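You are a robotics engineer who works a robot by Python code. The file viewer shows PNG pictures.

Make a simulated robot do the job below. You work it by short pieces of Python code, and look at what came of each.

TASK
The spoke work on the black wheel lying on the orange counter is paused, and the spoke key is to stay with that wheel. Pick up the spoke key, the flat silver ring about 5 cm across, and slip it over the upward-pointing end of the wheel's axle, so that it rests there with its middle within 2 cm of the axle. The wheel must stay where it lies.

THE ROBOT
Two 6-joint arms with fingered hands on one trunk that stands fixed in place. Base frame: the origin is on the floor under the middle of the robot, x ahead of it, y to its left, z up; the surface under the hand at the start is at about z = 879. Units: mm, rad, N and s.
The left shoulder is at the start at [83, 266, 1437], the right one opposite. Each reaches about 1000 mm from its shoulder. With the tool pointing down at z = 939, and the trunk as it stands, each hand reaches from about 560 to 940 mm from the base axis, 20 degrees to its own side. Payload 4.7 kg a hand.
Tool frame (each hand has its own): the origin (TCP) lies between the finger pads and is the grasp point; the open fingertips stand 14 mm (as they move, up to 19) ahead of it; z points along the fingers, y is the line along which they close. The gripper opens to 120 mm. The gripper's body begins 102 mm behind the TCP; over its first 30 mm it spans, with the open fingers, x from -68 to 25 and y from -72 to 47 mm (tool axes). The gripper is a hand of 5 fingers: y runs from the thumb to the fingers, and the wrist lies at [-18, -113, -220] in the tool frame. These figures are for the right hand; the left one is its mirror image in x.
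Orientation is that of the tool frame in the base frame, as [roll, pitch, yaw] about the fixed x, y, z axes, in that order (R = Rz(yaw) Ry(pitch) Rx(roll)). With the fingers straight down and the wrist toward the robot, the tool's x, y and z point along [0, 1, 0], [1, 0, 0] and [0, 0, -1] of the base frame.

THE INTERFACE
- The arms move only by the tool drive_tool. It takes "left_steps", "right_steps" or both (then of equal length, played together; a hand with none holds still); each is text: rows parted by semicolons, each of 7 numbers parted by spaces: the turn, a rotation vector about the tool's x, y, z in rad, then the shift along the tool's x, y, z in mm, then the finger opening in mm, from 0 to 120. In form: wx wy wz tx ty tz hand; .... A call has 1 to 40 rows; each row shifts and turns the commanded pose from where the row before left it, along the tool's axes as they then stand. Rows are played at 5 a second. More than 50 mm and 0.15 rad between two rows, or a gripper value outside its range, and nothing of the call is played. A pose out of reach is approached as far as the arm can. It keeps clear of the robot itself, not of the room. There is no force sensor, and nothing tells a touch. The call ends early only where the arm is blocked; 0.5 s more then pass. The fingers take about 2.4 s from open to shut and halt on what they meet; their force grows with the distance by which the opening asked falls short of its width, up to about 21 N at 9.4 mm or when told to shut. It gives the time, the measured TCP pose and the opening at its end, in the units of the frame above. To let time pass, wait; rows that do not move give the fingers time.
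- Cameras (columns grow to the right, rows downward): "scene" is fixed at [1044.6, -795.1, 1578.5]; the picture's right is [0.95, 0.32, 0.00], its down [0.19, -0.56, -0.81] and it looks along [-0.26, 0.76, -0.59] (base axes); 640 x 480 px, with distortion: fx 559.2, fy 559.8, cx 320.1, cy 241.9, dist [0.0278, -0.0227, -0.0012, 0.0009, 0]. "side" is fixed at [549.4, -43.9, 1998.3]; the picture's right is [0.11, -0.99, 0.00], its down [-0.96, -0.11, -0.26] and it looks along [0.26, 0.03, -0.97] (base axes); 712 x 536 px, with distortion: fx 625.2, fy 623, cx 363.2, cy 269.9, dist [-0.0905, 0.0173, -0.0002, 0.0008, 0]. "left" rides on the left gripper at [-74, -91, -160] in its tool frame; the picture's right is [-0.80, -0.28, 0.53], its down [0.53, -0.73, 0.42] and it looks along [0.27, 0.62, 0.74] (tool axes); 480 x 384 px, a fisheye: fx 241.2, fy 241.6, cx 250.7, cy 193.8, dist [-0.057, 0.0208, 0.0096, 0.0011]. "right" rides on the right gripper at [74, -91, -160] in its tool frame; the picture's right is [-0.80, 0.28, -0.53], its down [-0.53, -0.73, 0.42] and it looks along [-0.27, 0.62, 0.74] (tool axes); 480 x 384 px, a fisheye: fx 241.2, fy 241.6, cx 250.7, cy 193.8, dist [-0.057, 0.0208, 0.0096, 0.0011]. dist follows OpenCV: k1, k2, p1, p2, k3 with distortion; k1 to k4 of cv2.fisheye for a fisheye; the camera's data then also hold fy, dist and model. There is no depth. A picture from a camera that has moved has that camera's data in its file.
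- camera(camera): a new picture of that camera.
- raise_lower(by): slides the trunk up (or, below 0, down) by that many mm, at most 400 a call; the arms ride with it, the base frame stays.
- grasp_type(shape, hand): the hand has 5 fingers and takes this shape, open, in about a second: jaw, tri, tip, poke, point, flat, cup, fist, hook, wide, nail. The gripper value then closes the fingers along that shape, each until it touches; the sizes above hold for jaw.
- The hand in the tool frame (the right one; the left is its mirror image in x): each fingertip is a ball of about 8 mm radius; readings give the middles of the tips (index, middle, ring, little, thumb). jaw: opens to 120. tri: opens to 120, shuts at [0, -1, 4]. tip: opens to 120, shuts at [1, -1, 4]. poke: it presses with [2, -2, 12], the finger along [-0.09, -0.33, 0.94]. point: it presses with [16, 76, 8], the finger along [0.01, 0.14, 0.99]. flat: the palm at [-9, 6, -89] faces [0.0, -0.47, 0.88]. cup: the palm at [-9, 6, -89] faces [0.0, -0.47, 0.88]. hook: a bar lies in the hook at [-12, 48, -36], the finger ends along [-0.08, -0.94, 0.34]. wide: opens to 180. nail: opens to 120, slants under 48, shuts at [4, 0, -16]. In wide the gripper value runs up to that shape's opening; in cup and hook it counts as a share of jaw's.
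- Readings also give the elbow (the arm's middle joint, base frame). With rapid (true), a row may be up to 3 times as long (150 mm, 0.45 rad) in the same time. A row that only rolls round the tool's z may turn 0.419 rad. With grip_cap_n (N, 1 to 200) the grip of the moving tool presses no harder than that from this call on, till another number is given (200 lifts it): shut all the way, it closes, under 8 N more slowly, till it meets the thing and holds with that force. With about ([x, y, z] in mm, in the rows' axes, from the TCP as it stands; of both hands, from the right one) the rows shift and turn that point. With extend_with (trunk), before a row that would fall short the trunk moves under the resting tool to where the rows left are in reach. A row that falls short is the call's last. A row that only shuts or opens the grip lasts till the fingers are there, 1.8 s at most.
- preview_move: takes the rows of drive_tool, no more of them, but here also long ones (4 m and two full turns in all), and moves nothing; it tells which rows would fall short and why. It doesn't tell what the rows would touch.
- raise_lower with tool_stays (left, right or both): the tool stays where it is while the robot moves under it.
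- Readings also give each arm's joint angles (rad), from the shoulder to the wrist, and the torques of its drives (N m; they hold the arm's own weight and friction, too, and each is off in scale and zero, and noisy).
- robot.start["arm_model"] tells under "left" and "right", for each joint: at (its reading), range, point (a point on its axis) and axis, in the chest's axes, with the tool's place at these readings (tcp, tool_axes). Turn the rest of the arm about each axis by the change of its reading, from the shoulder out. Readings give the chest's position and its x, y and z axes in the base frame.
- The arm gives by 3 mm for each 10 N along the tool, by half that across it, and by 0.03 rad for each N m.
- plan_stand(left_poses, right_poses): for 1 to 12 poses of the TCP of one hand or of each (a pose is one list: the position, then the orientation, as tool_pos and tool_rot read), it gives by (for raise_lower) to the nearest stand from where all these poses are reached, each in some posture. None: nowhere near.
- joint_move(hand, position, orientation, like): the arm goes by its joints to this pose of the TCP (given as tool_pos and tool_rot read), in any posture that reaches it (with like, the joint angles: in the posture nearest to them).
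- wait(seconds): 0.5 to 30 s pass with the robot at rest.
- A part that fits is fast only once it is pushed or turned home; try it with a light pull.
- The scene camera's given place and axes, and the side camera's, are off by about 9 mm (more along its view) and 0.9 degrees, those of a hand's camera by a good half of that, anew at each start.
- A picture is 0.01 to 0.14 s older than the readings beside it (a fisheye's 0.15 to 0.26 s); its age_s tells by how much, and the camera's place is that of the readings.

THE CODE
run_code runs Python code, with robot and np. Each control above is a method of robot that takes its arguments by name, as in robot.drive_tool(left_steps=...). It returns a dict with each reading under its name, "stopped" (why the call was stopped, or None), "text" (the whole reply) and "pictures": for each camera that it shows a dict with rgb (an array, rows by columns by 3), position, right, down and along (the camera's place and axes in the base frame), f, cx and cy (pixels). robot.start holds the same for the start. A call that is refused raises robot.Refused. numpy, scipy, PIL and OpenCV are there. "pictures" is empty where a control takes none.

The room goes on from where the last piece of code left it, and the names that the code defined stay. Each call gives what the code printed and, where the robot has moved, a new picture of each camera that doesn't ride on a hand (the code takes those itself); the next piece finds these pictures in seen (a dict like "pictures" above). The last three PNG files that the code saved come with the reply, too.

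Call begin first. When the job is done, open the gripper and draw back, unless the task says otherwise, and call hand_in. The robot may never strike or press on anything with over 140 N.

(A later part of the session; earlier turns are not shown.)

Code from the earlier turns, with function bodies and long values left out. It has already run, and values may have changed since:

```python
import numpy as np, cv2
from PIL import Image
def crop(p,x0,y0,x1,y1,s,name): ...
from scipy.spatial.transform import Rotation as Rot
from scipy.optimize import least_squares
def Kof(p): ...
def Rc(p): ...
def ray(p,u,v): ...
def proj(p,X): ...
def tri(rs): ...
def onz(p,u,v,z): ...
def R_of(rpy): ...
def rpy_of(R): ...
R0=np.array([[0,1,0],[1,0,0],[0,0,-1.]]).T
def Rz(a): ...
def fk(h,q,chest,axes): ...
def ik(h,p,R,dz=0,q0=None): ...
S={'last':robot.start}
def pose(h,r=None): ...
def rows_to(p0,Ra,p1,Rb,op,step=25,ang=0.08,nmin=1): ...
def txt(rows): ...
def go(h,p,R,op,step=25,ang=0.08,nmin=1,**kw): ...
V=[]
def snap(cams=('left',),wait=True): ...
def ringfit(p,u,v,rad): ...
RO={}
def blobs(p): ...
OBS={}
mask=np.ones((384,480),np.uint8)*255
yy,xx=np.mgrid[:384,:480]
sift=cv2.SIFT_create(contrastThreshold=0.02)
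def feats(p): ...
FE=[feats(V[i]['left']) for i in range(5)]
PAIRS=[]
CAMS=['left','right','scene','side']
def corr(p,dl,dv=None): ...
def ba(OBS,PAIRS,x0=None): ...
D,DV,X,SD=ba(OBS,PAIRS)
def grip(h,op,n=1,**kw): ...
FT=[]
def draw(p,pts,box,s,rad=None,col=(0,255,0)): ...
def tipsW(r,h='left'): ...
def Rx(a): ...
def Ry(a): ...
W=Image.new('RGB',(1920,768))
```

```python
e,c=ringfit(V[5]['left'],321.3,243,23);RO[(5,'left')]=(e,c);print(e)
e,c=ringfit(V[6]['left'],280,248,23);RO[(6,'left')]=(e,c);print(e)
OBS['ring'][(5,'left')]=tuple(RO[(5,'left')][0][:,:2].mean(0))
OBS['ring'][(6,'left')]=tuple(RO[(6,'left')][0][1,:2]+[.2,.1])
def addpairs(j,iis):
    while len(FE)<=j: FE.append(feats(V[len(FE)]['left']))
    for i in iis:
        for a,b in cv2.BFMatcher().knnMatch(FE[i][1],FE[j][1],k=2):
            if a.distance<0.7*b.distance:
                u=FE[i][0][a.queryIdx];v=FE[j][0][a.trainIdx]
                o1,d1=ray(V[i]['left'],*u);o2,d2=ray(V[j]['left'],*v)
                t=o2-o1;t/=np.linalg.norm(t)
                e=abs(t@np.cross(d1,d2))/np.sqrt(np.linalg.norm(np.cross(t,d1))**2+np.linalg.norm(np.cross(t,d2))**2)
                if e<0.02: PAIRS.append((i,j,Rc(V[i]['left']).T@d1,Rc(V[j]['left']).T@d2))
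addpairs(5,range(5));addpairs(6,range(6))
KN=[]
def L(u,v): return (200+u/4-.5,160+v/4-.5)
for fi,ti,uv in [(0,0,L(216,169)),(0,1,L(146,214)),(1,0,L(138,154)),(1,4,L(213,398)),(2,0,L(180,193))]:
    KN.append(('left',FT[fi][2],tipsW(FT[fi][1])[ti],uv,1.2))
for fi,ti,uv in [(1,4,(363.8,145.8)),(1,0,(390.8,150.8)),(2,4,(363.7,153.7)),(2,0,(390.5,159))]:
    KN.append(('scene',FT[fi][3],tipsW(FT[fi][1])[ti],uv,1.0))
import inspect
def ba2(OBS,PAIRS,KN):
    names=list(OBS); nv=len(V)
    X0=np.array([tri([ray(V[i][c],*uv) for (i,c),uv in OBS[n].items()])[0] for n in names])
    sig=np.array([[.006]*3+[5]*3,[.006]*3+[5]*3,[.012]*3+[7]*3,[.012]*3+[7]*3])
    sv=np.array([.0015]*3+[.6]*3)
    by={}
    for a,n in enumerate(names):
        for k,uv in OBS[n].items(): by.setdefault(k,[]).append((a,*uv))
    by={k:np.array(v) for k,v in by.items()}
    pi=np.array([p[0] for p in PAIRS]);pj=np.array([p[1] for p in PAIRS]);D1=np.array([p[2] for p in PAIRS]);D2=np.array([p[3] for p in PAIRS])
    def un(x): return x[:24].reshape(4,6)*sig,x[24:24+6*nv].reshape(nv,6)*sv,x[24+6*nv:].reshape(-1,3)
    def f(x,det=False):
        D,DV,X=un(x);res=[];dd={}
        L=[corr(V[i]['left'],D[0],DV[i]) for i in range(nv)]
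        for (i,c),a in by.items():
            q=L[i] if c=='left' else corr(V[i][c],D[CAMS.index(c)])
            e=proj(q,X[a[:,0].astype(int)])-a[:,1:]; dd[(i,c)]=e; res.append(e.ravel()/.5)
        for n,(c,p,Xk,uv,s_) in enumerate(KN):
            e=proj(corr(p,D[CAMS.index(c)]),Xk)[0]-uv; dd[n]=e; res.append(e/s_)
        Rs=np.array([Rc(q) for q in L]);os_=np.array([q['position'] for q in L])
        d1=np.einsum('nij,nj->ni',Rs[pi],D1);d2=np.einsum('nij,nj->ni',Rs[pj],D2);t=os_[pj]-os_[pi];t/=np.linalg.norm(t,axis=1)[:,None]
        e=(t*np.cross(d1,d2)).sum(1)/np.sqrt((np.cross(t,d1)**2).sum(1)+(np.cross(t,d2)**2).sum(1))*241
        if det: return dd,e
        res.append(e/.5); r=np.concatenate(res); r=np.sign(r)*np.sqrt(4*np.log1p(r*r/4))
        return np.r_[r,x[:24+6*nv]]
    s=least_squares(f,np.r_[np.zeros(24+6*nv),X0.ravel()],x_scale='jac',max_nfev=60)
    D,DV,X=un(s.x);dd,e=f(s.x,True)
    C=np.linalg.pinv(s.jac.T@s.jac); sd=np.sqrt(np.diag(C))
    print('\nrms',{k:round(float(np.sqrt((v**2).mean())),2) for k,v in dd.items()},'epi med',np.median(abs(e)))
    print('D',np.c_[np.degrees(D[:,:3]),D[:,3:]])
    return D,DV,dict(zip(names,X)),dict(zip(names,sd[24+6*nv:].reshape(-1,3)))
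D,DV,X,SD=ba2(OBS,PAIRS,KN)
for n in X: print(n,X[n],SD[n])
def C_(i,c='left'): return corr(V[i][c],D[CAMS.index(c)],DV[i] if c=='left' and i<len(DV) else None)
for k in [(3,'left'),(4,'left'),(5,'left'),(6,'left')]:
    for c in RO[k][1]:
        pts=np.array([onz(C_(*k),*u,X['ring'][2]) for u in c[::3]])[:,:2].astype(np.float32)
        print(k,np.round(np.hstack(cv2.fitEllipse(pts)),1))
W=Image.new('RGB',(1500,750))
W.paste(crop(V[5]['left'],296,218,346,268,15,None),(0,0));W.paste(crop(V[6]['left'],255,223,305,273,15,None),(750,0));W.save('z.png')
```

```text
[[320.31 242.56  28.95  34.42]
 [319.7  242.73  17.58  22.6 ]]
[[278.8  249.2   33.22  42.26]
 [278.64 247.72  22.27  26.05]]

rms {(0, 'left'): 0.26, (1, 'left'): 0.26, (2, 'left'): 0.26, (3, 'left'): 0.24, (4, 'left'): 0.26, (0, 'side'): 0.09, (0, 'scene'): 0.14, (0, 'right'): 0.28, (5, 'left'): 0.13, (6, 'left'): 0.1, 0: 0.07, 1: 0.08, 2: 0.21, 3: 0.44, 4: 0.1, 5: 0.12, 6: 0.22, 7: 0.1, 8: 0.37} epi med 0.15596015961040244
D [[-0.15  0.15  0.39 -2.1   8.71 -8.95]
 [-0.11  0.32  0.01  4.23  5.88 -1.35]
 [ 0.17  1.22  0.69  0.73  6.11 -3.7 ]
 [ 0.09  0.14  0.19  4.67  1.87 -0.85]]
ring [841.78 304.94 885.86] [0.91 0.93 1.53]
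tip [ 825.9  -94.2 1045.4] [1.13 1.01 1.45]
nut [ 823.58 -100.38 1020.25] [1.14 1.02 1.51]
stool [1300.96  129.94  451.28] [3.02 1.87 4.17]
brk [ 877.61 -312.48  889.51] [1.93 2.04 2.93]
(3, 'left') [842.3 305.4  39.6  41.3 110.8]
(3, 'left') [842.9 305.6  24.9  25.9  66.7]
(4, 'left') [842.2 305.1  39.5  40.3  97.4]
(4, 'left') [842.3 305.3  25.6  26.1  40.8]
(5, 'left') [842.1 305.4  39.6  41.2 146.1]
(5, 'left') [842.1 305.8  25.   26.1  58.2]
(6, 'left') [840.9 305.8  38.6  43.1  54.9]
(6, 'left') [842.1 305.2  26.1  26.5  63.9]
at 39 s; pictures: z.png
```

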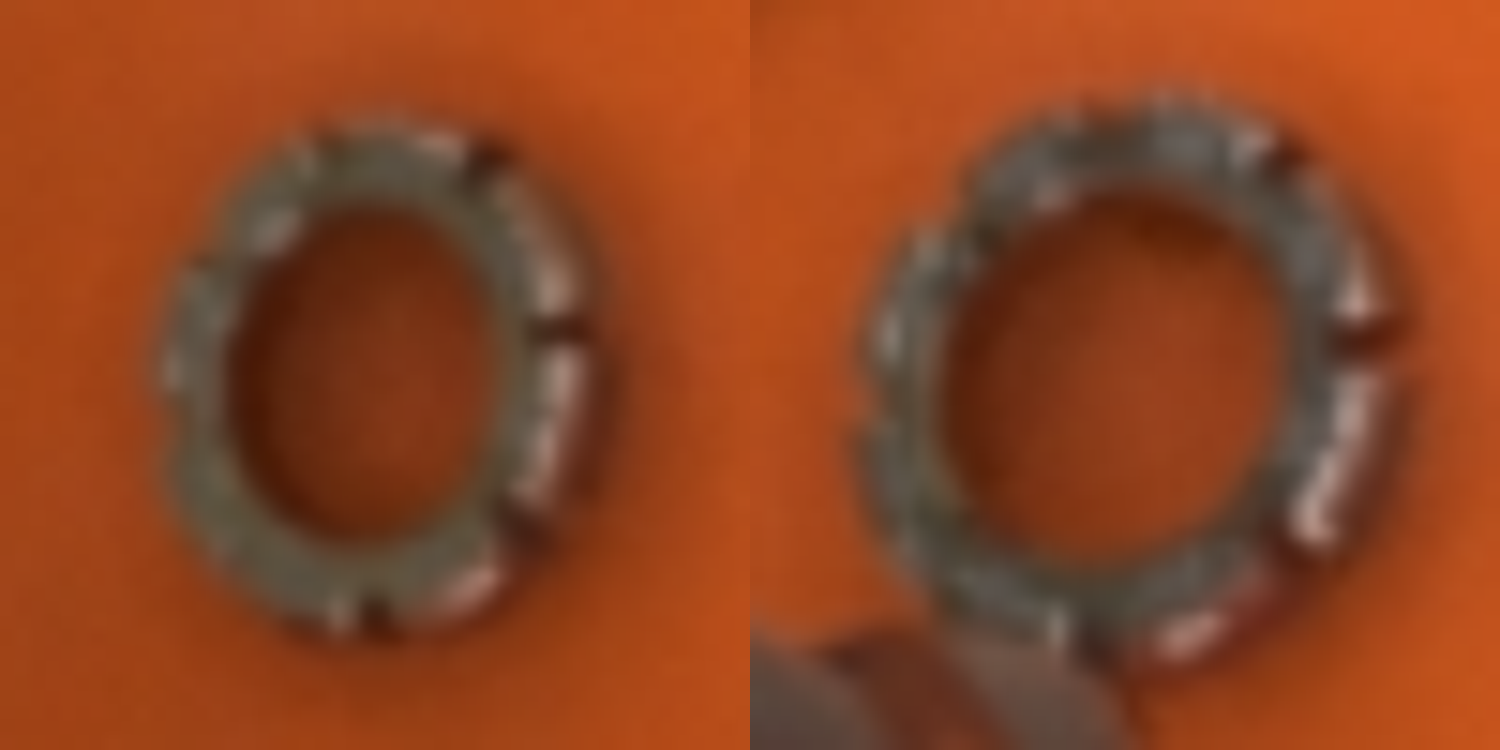

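```python
go('left',[841,305.3,912],R0,56,step=10)
go('left',[841,305.3,898],R0,56,step=5)
d=snap(('left','scene','side'));print(d['r']['left_tool_pos'],d['r']['left_fingertips'],d['r']['left_joint torques']);print(tipsW(d['r']))
def circ(c,r,n=(0,0,1),k=24):
    n=np.array(n,float);n/=np.linalg.norm(n);a=np.cross(n,[1,0,0]);a/=np.linalg.norm(a);b=np.cross(n,a)
    t=np.linspace(0,2*np.pi,k,endpoint=False);return np.array(c)+r*(np.outer(np.cos(t),a)+np.outer(np.sin(t),b))
def show2(i,pts=(),bl=(200,170,320,290),bs=(345,165,405,225)):
    W=Image.new('RGB',(1680,840))
    W.paste(draw(C_(i),pts,bl,840//(bl[2]-bl[0])),(0,0));W.paste(draw(C_(i,'scene'),[],bs,840//(bs[2]-bs[0])),(840,0));W.save('z.png')
show2(len(V)-1,circ([842,305.3,886],20.3))
```

```text
left stopped None [841.1, 304.7, 913.7] [3.139, 0.001, 1.574] open 55.6 elbow [392.3, 329.8, 1148.4] chest [6.7, -0.5, 1432.9] t 40.4
left stopped None [842.4, 305.2, 895.4] [3.138, 0.003, 1.565] open 55.8 elbow [395.5, 328.0, 1148.0] chest [6.8, -0.5, 1432.9] t 41.8
[842.3, 305.2, 895.2] [[-9.9, 35.9, 5.6], [9.9, 35.6, 4.0], [30.4, -7.7, -66.0], [42.7, -10.3, -73.7], [-0.3, -36.5, 3.0]] [29.55, 9.15, -0.82, 8.45, 0.22, 0.84, -0.22]
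[[878.16 295.09 889.74]
 [877.97 314.89 891.32]
 [834.54 335.71 961.14]
 [831.98 348.03 968.82]
 [805.81 305.11 892.07]]
at 42 s; pictures: scene, side, z.png
```

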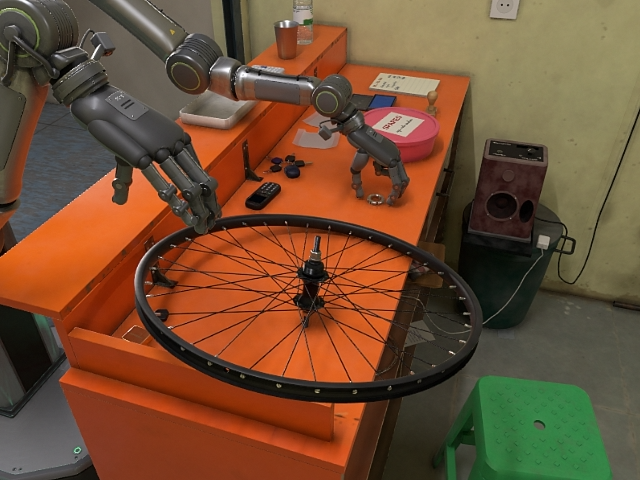

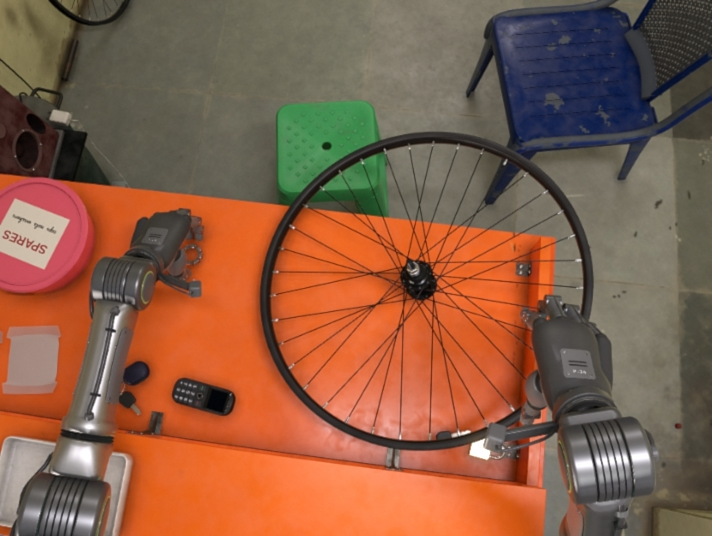

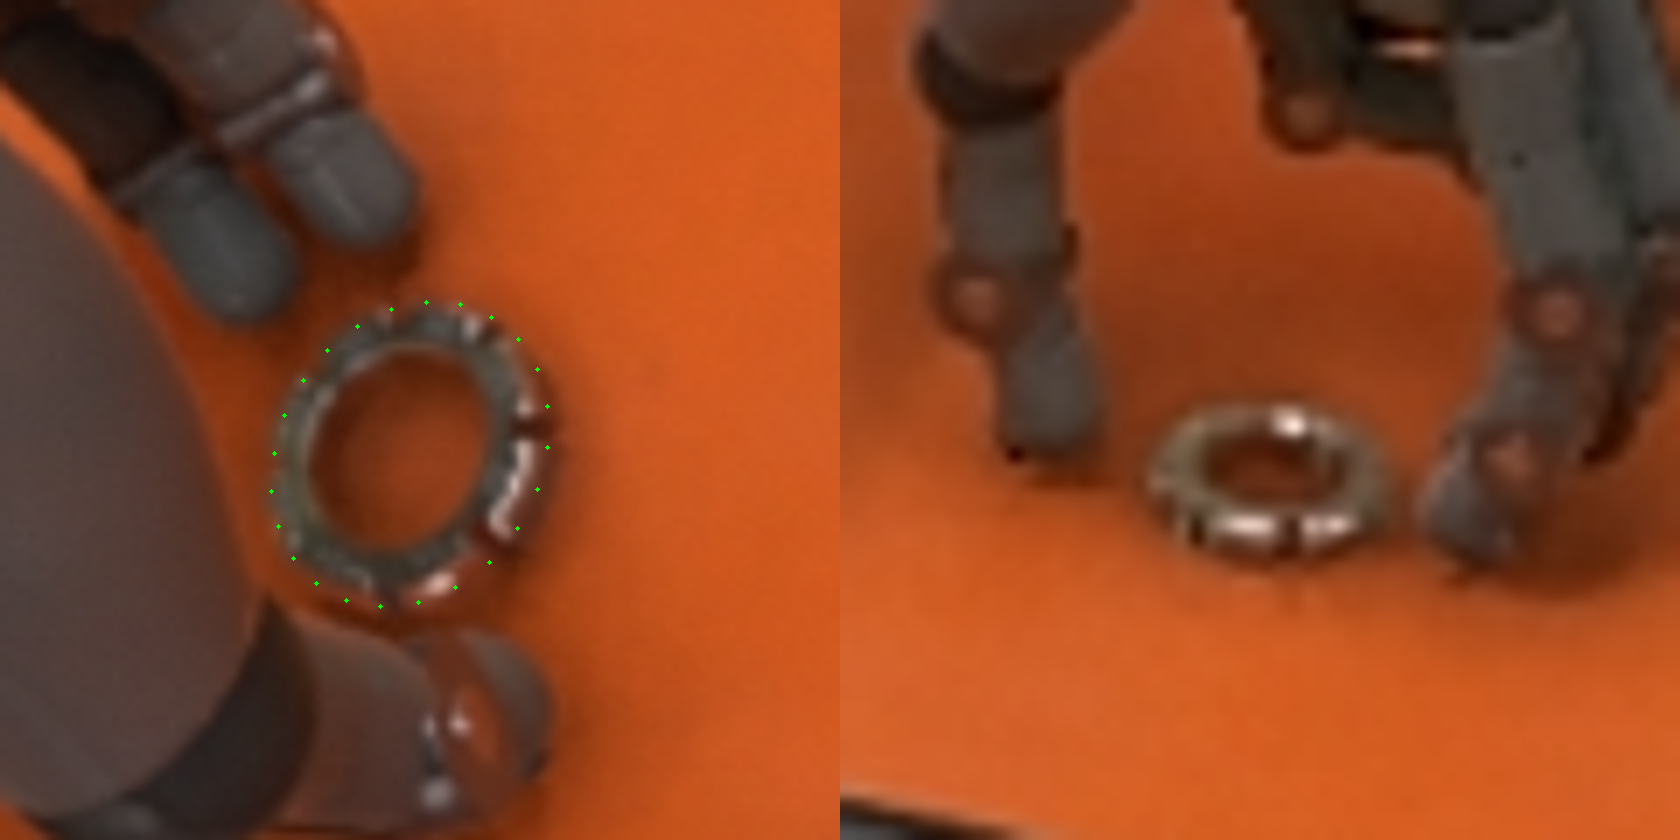

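```python
def rel(h,dw,op,n=1,hold=1,**kw):
    p,R=pose(h); rows=[[0,0,0]+list(R.T@np.array(dw,float)/n)+[op]]*n+[[0]*6+[op]]*hold
    r=robot.drive_tool(**{h+'_steps':txt(rows)},**kw);S['last']=r
    print(r['stopped'],r[h+'_tool_pos'],r[h+'_tool_rot'],r[h+'_opening'],r[h+'_joint torques'],[r[h+'_fingertips'][i] for i in (0,1,4)]); return r
rel('left',[-0.8,0,-1.5],50,hold=2)
rel('left',[0,0,-1.2],50)
rel('left',[0,0,-1.0],50)
d=snap(('left','scene','side'));print(d['r']['left_tool_pos'],d['r']['left_joint torques'])
show2(len(V)-1,circ([842,305.3,886],20.3))
```

```text
None [839.8, 304.1, 894.2] [3.138, 0.001, 1.565] 49.8 [30.11, 8.87, -0.27, 8.3, 0.32, 0.89, -0.25] [[-10.9, 32.8, 5.2], [9.9, 33.6, 4.3], [0.2, -33.6, 3.6]]
None [840.1, 304.4, 893.9] [3.138, 0.003, 1.565] 50.2 [28.52, 9.74, -0.46, 7.34, 0.1, 0.8, -0.38] [[-10.9, 32.8, 5.2], [9.9, 33.6, 4.3], [0.1, -34.3, 2.5]]
None [841.6, 303.5, 892.5] [3.14, 0.003, 1.565] 50.7 [28.18, 8.04, -0.65, 7.36, 0.15, 0.48, -0.3] [[-10.9, 32.8, 5.2], [9.9, 33.6, 4.3], [0.1, -34.3, 2.5]]
[841.4, 303.4, 892.5] [26.81, 7.56, -0.14, 5.98, 0.19, 0.51, -0.36]
at 45 s; pictures: scene, side, z.png
```

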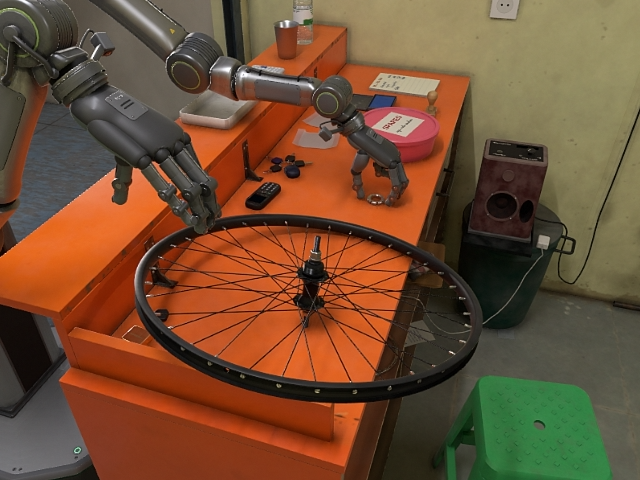

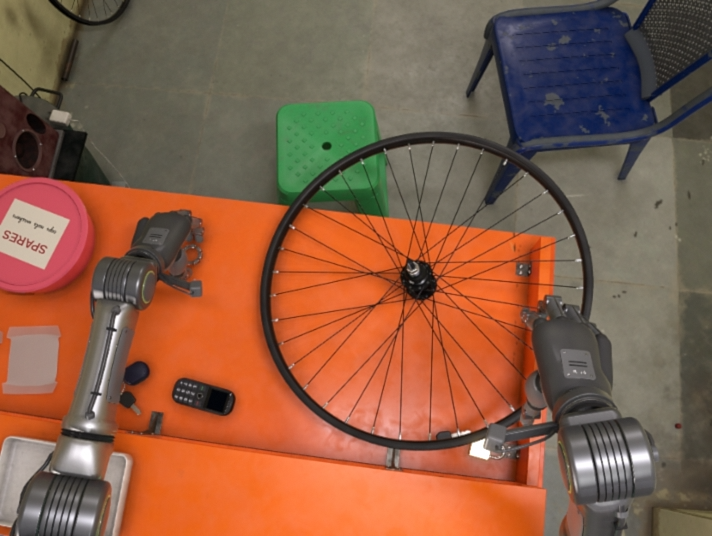

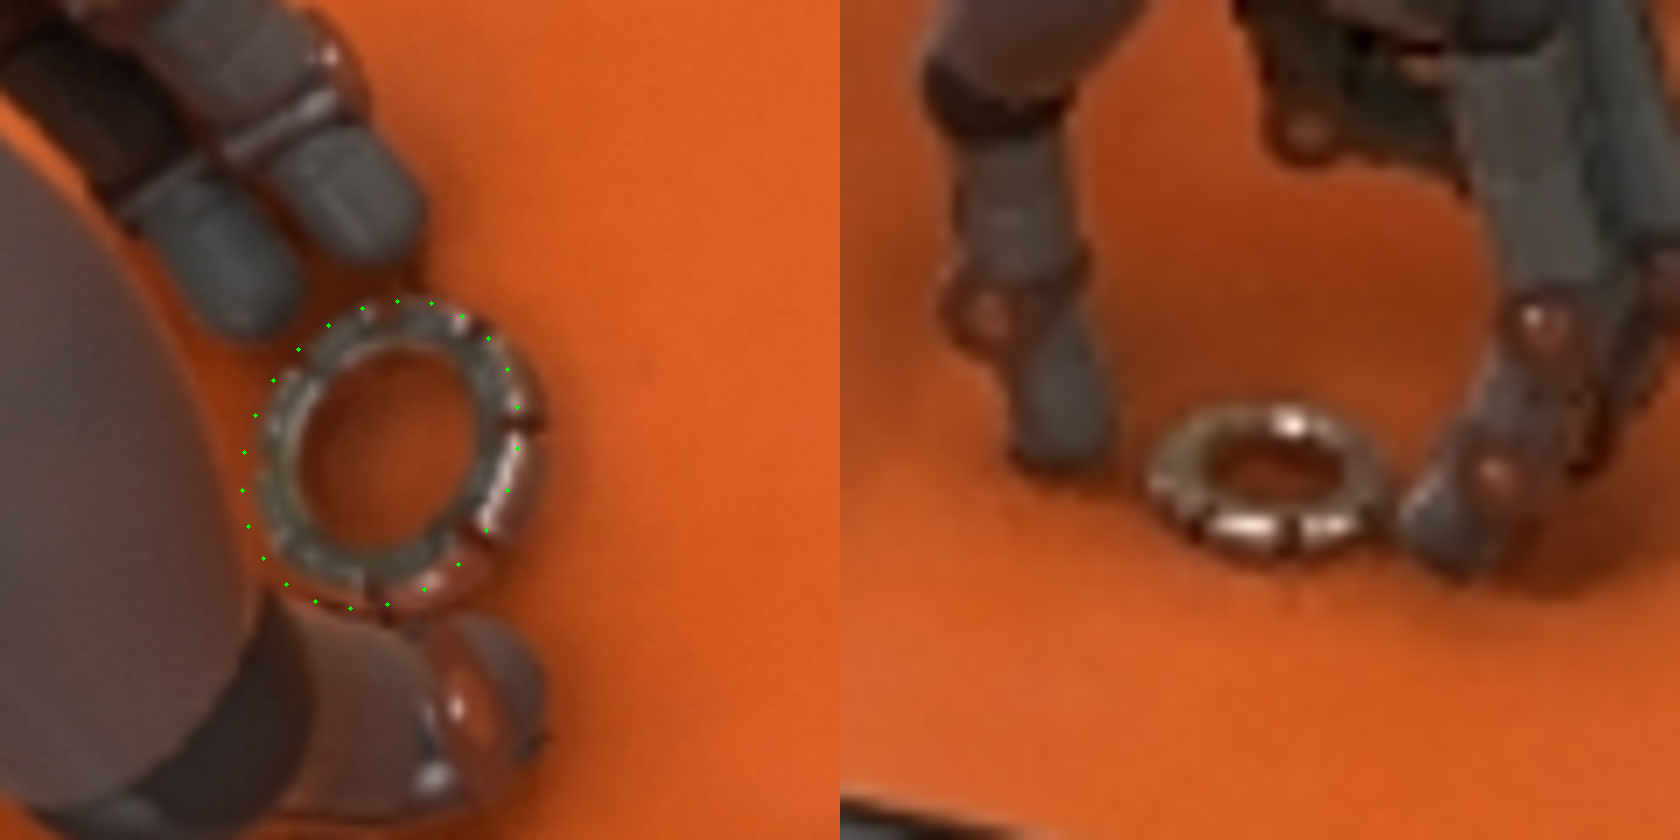

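```python
r=grip('left',0,2,grip_cap_n=6); print(r['left_opening'],r['left_fingertips'],r['left_tool_pos'],r['left_joint torques'])
d=snap(('left','scene','side'));print(d['r']['left_opening'],d['r']['left_tool_pos'],d['r']['left_joint torques'],d['r']['left_fingertips'])
show2(len(V)-1)
```

```text
34.7 [[-10.1, 24.4, 4.7], [10.1, 23.2, 4.8], [30.4, -7.7, -66.0], [44.1, -10.3, -72.4], [0.1, -30.5, 3.6]] [840.0, 303.5, 893.8] [26.04, 9.46, -0.21, 6.95, -0.08, 0.4, -0.26]
35.0 [839.6, 303.9, 893.5] [27.39, 9.42, -0.73, 7.7, -0.01, 0.89, -0.3] [[-11.1, 23.7, 5.4], [10.1, 23.1, 5.2], [30.2, -7.3, -68.5], [43.3, -9.0, -77.0], [-0.3, -28.5, 3.8]]
at 46 s; pictures: scene, side, z.png
```

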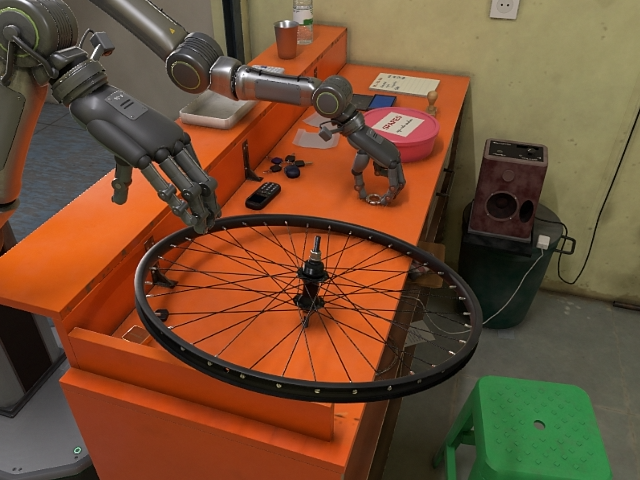

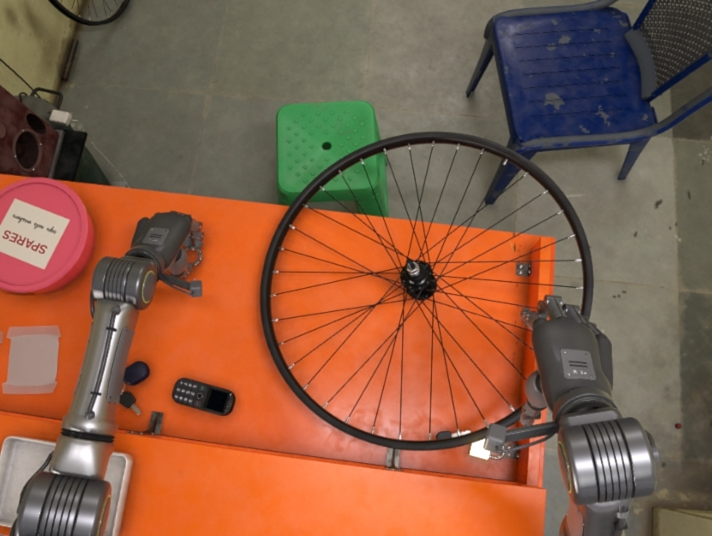

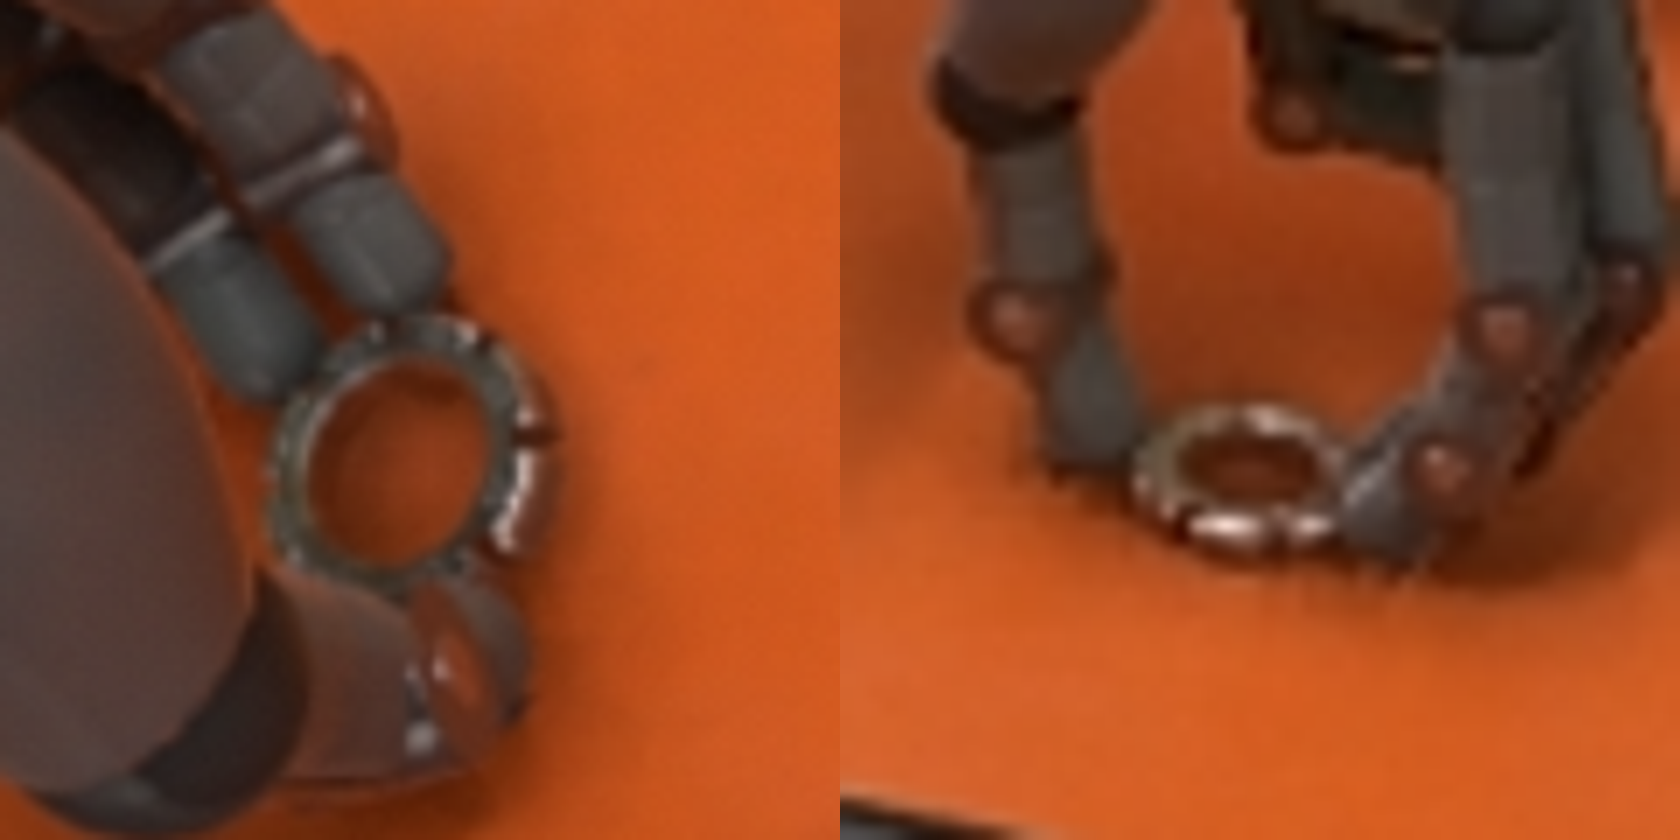

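```python
rel('left',[0,0,16],0,n=4,hold=0)
d=snap(('left','scene'));print(d['r']['left_opening'],d['r']['left_fingertips'])
S['last']=robot.wait(seconds=4)
d=snap(('left','scene'));print(d['r']['left_opening'],d['r']['left_fingertips'])
W=Image.new('RGB',(1800,1200))
for j,i in enumerate([-3,-2,-1]):
    W.paste(crop(V[i]['left'],220,190,295,265,8,None),(j*600,0));W.paste(crop(V[i]['scene'],345,165,405,225,10,None),(j*600,600))
W.save('z.png')
```

```text
None [840.9, 305.7, 909.1] [-3.141, 0.003, 1.564] 32.9 [30.36, 10.66, -0.66, 9.42, 0.33, 0.78, -0.21] [[-10.3, 23.5, 5.4], [10.1, 23.1, 5.2], [-0.1, -28.6, 4.3]]
32.9 [[-10.3, 23.5, 5.4], [10.1, 23.1, 5.2], [30.4, -5.5, -77.9], [44.4, -5.5, -84.3], [-0.1, -28.6, 4.3]]
34.0 [[-10.0, 24.2, 4.8], [10.1, 23.1, 5.2], [30.4, -5.5, -77.9], [44.4, -5.5, -84.3], [1.2, -28.2, 3.7]]
at 53 s; pictures: scene, side, z.png
```

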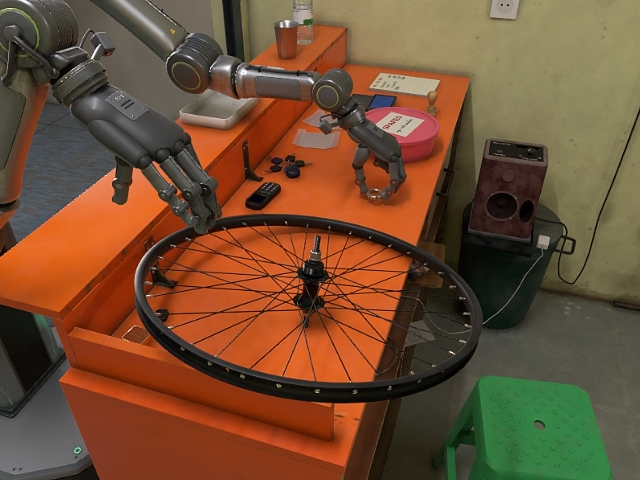

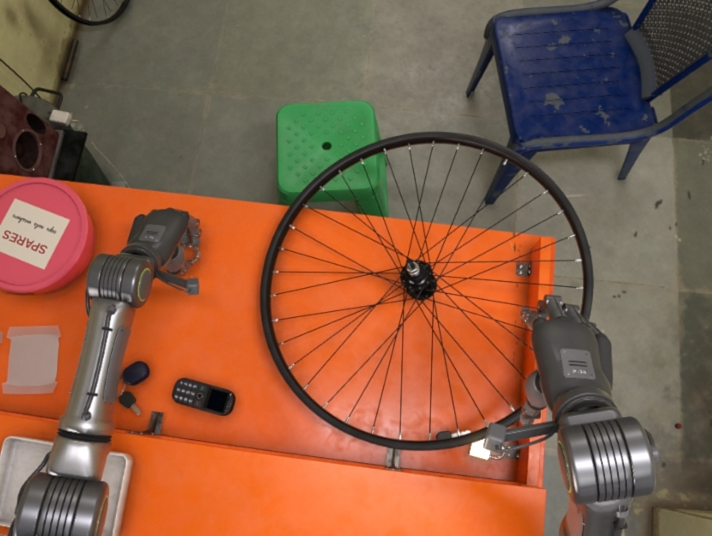

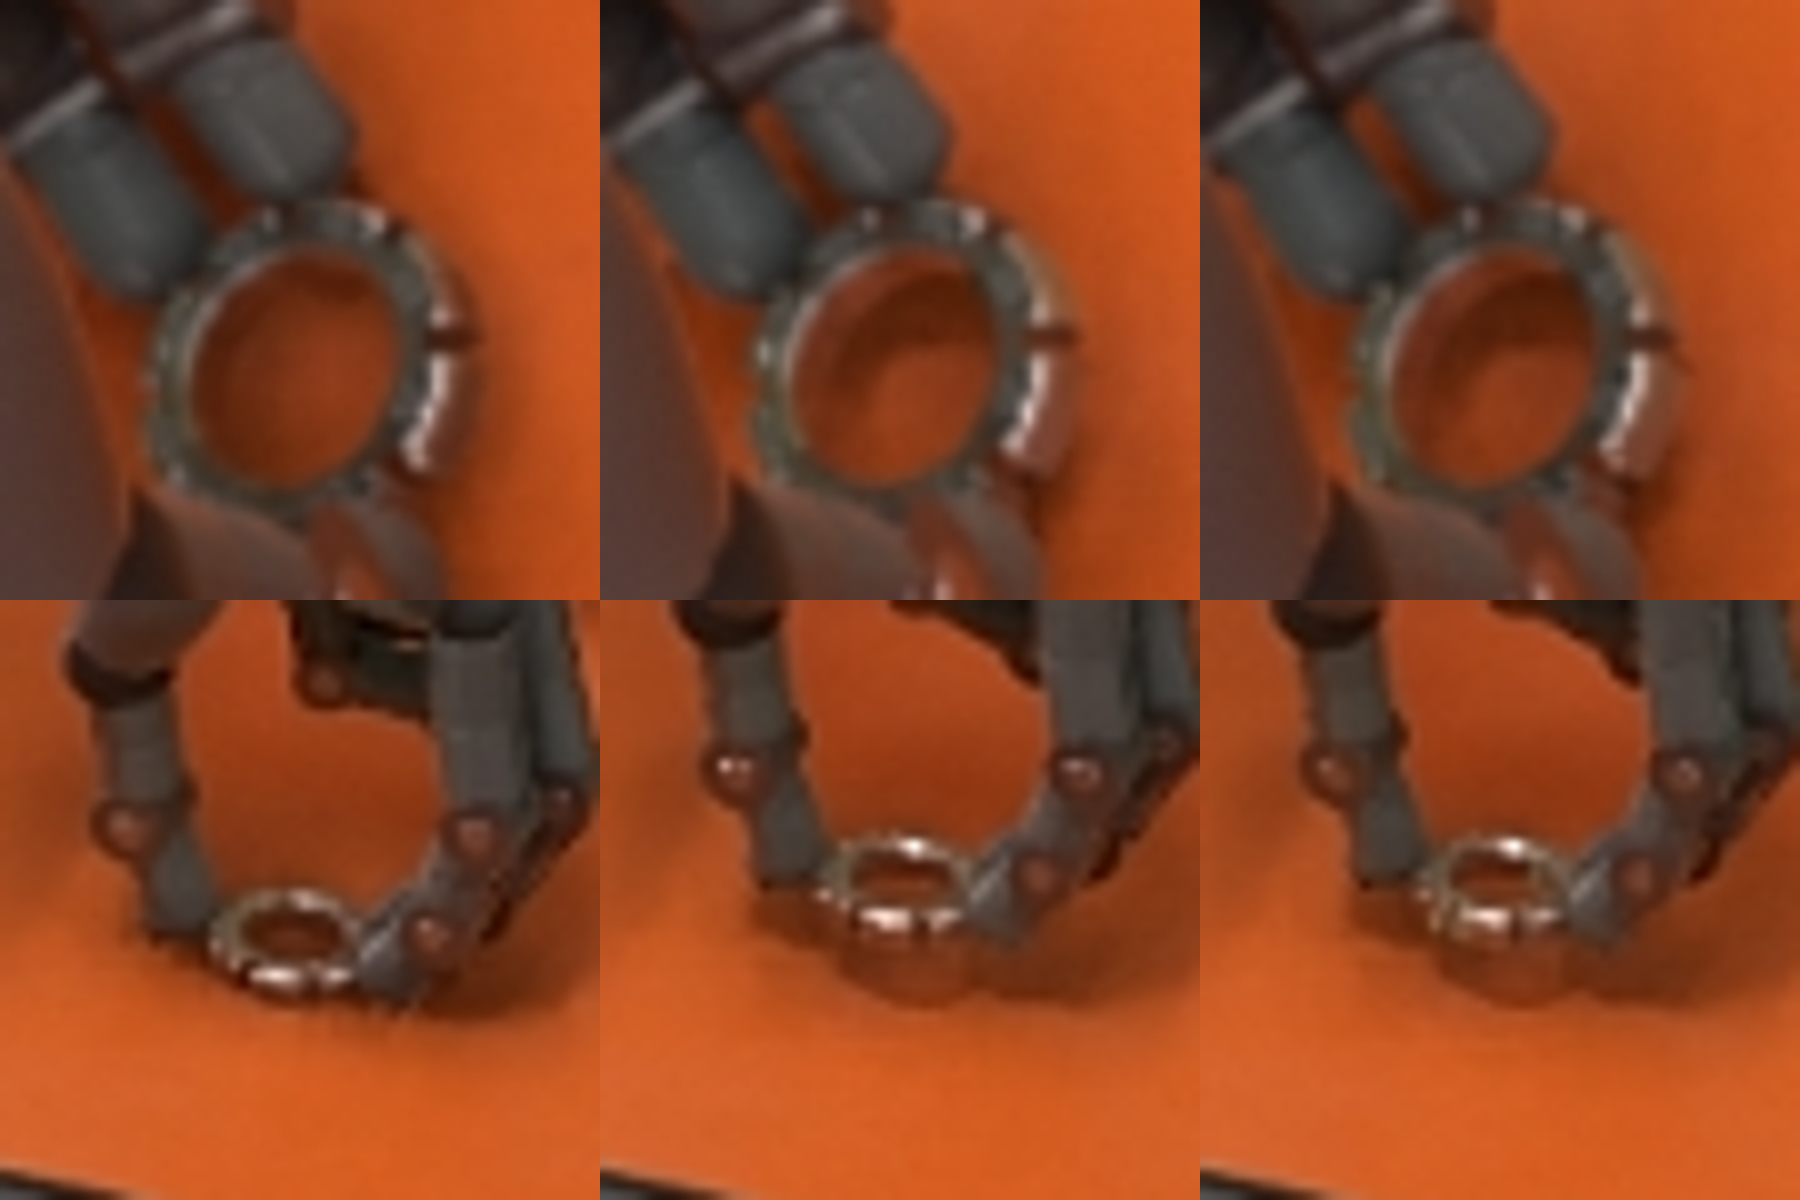

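```python
bot,err=tri([ray(C_(0,'scene'),305.6,326.5),ray(C_(0),442.8,111.5),ray(C_(0,'right'),149,187.5)]);print(bot,err)
a=X['tip']-bot;print(np.linalg.norm(a),a/np.linalg.norm(a),(X['tip']-X['nut'])/np.linalg.norm(X['tip']-X['nut']))
# nipple circle
cams=[(0,'side'),(0,'left'),(1,'left'),(2,'left'),(0,'right'),(0,'scene')]
BL={k:blobs(V[k[0]][k[1]]) for k in cams}
def nc(x):
    n=np.array([x[0],x[1],1]);n/=np.linalg.norm(n);return n,X['tip']-n*x[2],x[3]
x=np.array([a[0]/a[2],a[1]/a[2],95,283.])
for thr in (18,12,8,6):
    n,c,rr=nc(x);sel=[]
    for k in cams:
        q=C_(*k)
        for u in BL[k]:
            o,d_=ray(q,*u);t=(c-o)@n/(d_@n)
            if t>0 and abs(np.linalg.norm(o+t*d_-c)-rr)<thr: sel.append((o,d_))
    O=np.array([s[0] for s in sel]);Dd=np.array([s[1] for s in sel])
    def f(x):
        n,c,rr=nc(x);t=((c-O)@n)/(Dd@n);return np.linalg.norm(O+t[:,None]*Dd-c,axis=1)-rr
    s=least_squares(f,x,loss='soft_l1');x=s.x;print(len(sel),nc(x),x[2],np.median(abs(f(x))))
AX=nc(x)[0]
def toolcam(i,c='left'):
    p,R=pose('left',V[i]['r']);q=dict(corr(V[i][c],D[CAMS.index(c)]))
    q['position']=R.T@(q['position']-p)
    for k in('right','down','along'): q[k]=R.T@q[k]
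    return q
e,c=ringfit(V[-1]['left'],257,235,27);print(e)
q=toolcam(-1);print(q['position'])
for z in (5,7,9):
    pts=np.array([onz(q,*u,z) for u in c[1][::3]])[:,:2].astype(np.float32);print(z,np.round(np.hstack(cv2.fitEllipse(pts)),1))
print(tri([ray(toolcam(-1),*e[1,:2]),ray(toolcam(-1,'scene'),345+29.9-.5,165+27.8-.5)]))
```

```text
[ 815.27 -136.83  877.46] [1.8, 0.5, 2.0]
173.59366291106596 [0.06 0.25 0.97] [0.09 0.24 0.97]
374 (array([0.07, 0.24, 0.97]), array([ 819.42, -117.14,  953.44]), np.float64(274.70095416920066)) 94.99954777492948 7.786666766880444
316 (array([0.07, 0.24, 0.97]), array([ 819.5 , -116.54,  955.12]), np.float64(267.7783467268128)) 93.21783257771389 3.1652415712320874
286 (array([0.07, 0.24, 0.97]), array([ 819.49, -116.71,  955.43]), np.float64(266.9296116082757)) 92.96196041577116 2.4615285300907885
266 (array([0.07, 0.24, 0.97]), array([ 819.44, -116.85,  955.21]), np.float64(266.95211281771066)) 93.21677445146405 2.116247541923059
[[253.97 232.42  36.88  59.06]
 [265.73 253.1    6.23  17.75]]
[ -70.58 -102.35 -162.64]
5 [ -3.5 -23.1   5.3  16.4 164.4]
7 [ -2.7 -22.2   5.4  16.6 164.4]
9 [ -1.9 -21.2   5.4  16.8 164.4]
(array([ 6.77, -9.71, 18.25]), [7.5, 7.5])
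at 53 s; pictures: none, as the robot has not moved
```

```python
uv=np.array([(1390,380),(1520,248),(1597,340),(1475,486),(1430,292),(1560,440),(1410,455),(1575,272)],float)
uv=(uv-[1200,0])/8-.5+[220,190]
for z in (4,6,8):
    pts=np.array([onz(q,*u,z) for u in uv])[:,:2].astype(np.float32);print(z,np.round(np.hstack(cv2.fitEllipse(pts)),1))
print(tri([ray(toolcam(-1),256.25,235.4),ray(toolcam(-1,'scene'),345+29.9-.5,165+27.8-.5)]))
def Rtilt(yaw):
    v=np.cross([0,0,1],AX);return Rot.from_rotvec(v/np.linalg.norm(v)*np.arccos(AX[2])).as_matrix()@Rz(yaw)@R0
for yaw in (0,-15,-25):
    RT=Rtilt(yaw)
    for s_ in (50,0,-40): print(yaw,s_,ik('left',X['tip']+AX*(s_+8),RT))
RT=Rtilt(-15)
p0,Ra=pose('left')
A=np.array([825,290,1010.]);B=np.array([815,100,1090.]);Cc=X['tip']+AX*55
rows=rows_to(p0,Ra,A,R0,0)+rows_to(A,R0,B,RT,0)+rows_to(B,RT,Cc,RT,0)+rows_to(Cc,RT,Cc-AX*90,RT,0)
print(len(rows),robot.preview_move(left_steps=txt(rows))['text'])
```

```text
4 [-1.2 -4.3 25.2 26.7 51.3]
6 [-0.3 -3.2 25.5 27.1 51.3]
8 [ 0.5 -2.  25.8 27.4 51.3]
(array([ 0.31, -2.31,  8.26]), [0.1, 0.1])
0 50 (array([ 1.08, -0.17,  0.  ,  0.89,  0.02, -1.28,  0.51]), np.float64(3.445088202354938e-13), array([ 440.96,  123.54, 1245.05]))
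0 0 (array([ 1.06, -0.2 ,  0.  ,  0.79, -0.02, -1.16,  0.52]), np.float64(3.3237899684024975e-13), array([ 432.36,  115.85, 1235.95]))
0 -40 (array([ 1.06, -0.21,  0.  ,  0.67, -0.03, -1.04,  0.54]), np.float64(3.7866295355511985e-13), array([ 429.29,  109.58, 1235.45]))
-15 50 (array([ 1.06, -0.13,  0.  ,  0.9 ,  0.21, -1.22,  0.22]), np.float64(2.926188391660303e-13), array([ 444.3 ,  141.23, 1239.51]))
-15 0 (array([ 1.04, -0.16,  0.  ,  0.8 ,  0.19, -1.1 ,  0.21]), np.float64(3.439674465048392e-13), array([ 435.72,  133.04, 1230.17]))
-15 -40 (array([ 1.04, -0.17,  0.  ,  0.68,  0.18, -0.98,  0.2 ]), np.float64(4.3425935645863444e-13), array([ 432.57,  126.36, 1229.29]))
-25 50 (array([ 1.07, -0.1 ,  0.  ,  0.86,  0.35, -1.18,  0.01]), np.float64(1.2562796962949419e-13), array([ 449.65,  152.24, 1242.58]))
-25 0 (array([ 1.05, -0.13,  0.  ,  0.76,  0.34, -1.06, -0.02]), np.float64(8.191888710134559e-14), array([ 441.84,  143.57, 1234.02]))
-25 -40 (array([ 1.05, -0.15,  0.  ,  0.64,  0.35, -0.95, -0.05]), np.float64(4.298261190577934e-13), array([ 439.53,  136.23, 1234.46]))
26 every row is in reach
left fingertips at the last pose, as now bent (base frame): [[845.0, -120.0, 1008.0], [849.0, -101.0, 1002.0], [832.0, -55.0, 1077.0], [835.0, -41.0, 1079.0], [796.0, -96.0, 1005.0]]
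at 53 s; pictures: scene, side
```

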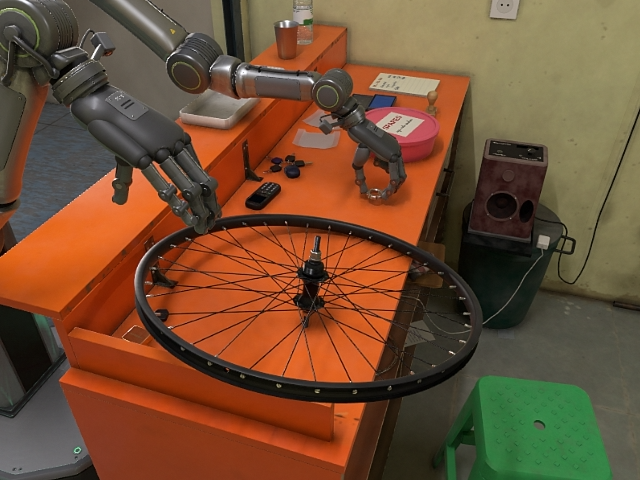

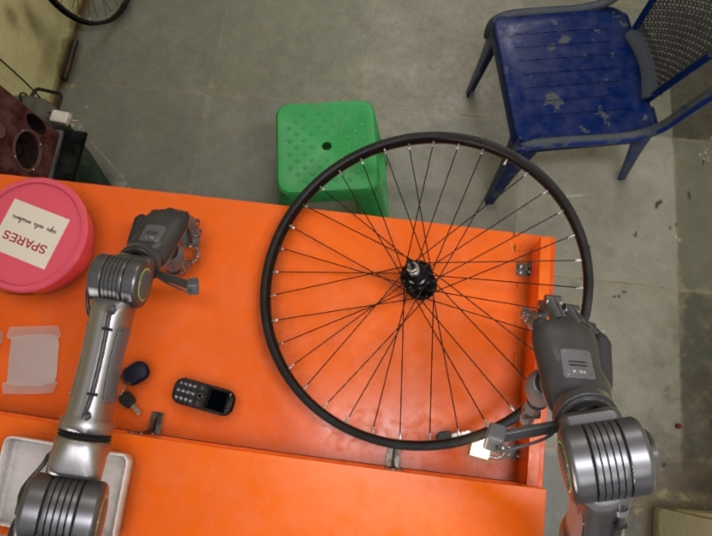

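```python
RING=np.array([0.2,-2.5,10.0])
def tgt(s_,off=np.zeros(3)): return X['tip']+AX*s_-RT@RING+off
p0,Ra=pose('left')
rows=rows_to(p0,Ra,A,R0,0,step=14)+rows_to(A,R0,B,RT,0,step=16,ang=.04)+rows_to(B,RT,tgt(42),RT,0,step=14)
print(len(rows))
r=robot.drive_tool(left_steps=txt(rows));S['last']=r;print(r['stopped'],r['left_tool_pos'],r['left_opening'],r['left_elbow'],tgt(42))
d=snap(('left','scene','side','right'))
def rep():
    p,R=pose('left');c=p+R@RING-X['tip'];s_=c@AX
    print('ring above tip',round(s_,1),'lateral (tool xy)',(R.T@(c-s_*AX))[:2],'tilt',np.degrees(np.arccos(-R[:,2]@AX)).round(1),'open',S['last']['left_opening'],S['last']['left_joint torques'])
rep()
def show3(i,ov=True):
    W=Image.new('RGB',(1980,780))
    pts=[X['tip'],X['nut']] if ov else []
    W.paste(draw(C_(i),pts,(215,185,325,315),6),(0,0));W.paste(draw(C_(i,'scene'),pts,(282,200,348,278),10),(660,0));W.paste(draw(C_(i,'right'),pts,(119,85,185,163),10),(1320,0));W.save('z.png')
show3(len(V)-1)
```

```text
35
None [831.5, -84.5, 1091.6] 0.0 [439.2, 140.3, 1234.2] [ 831.87  -82.4  1095.75]
ring above tip 38.0 lateral (tool xy) [-1.01  0.32] tilt 0.3 open 0.0 [31.91, 3.03, -0.34, 8.59, 0.51, 1.03, -0.24]
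at 62 s; pictures: scene, side, z.png
```

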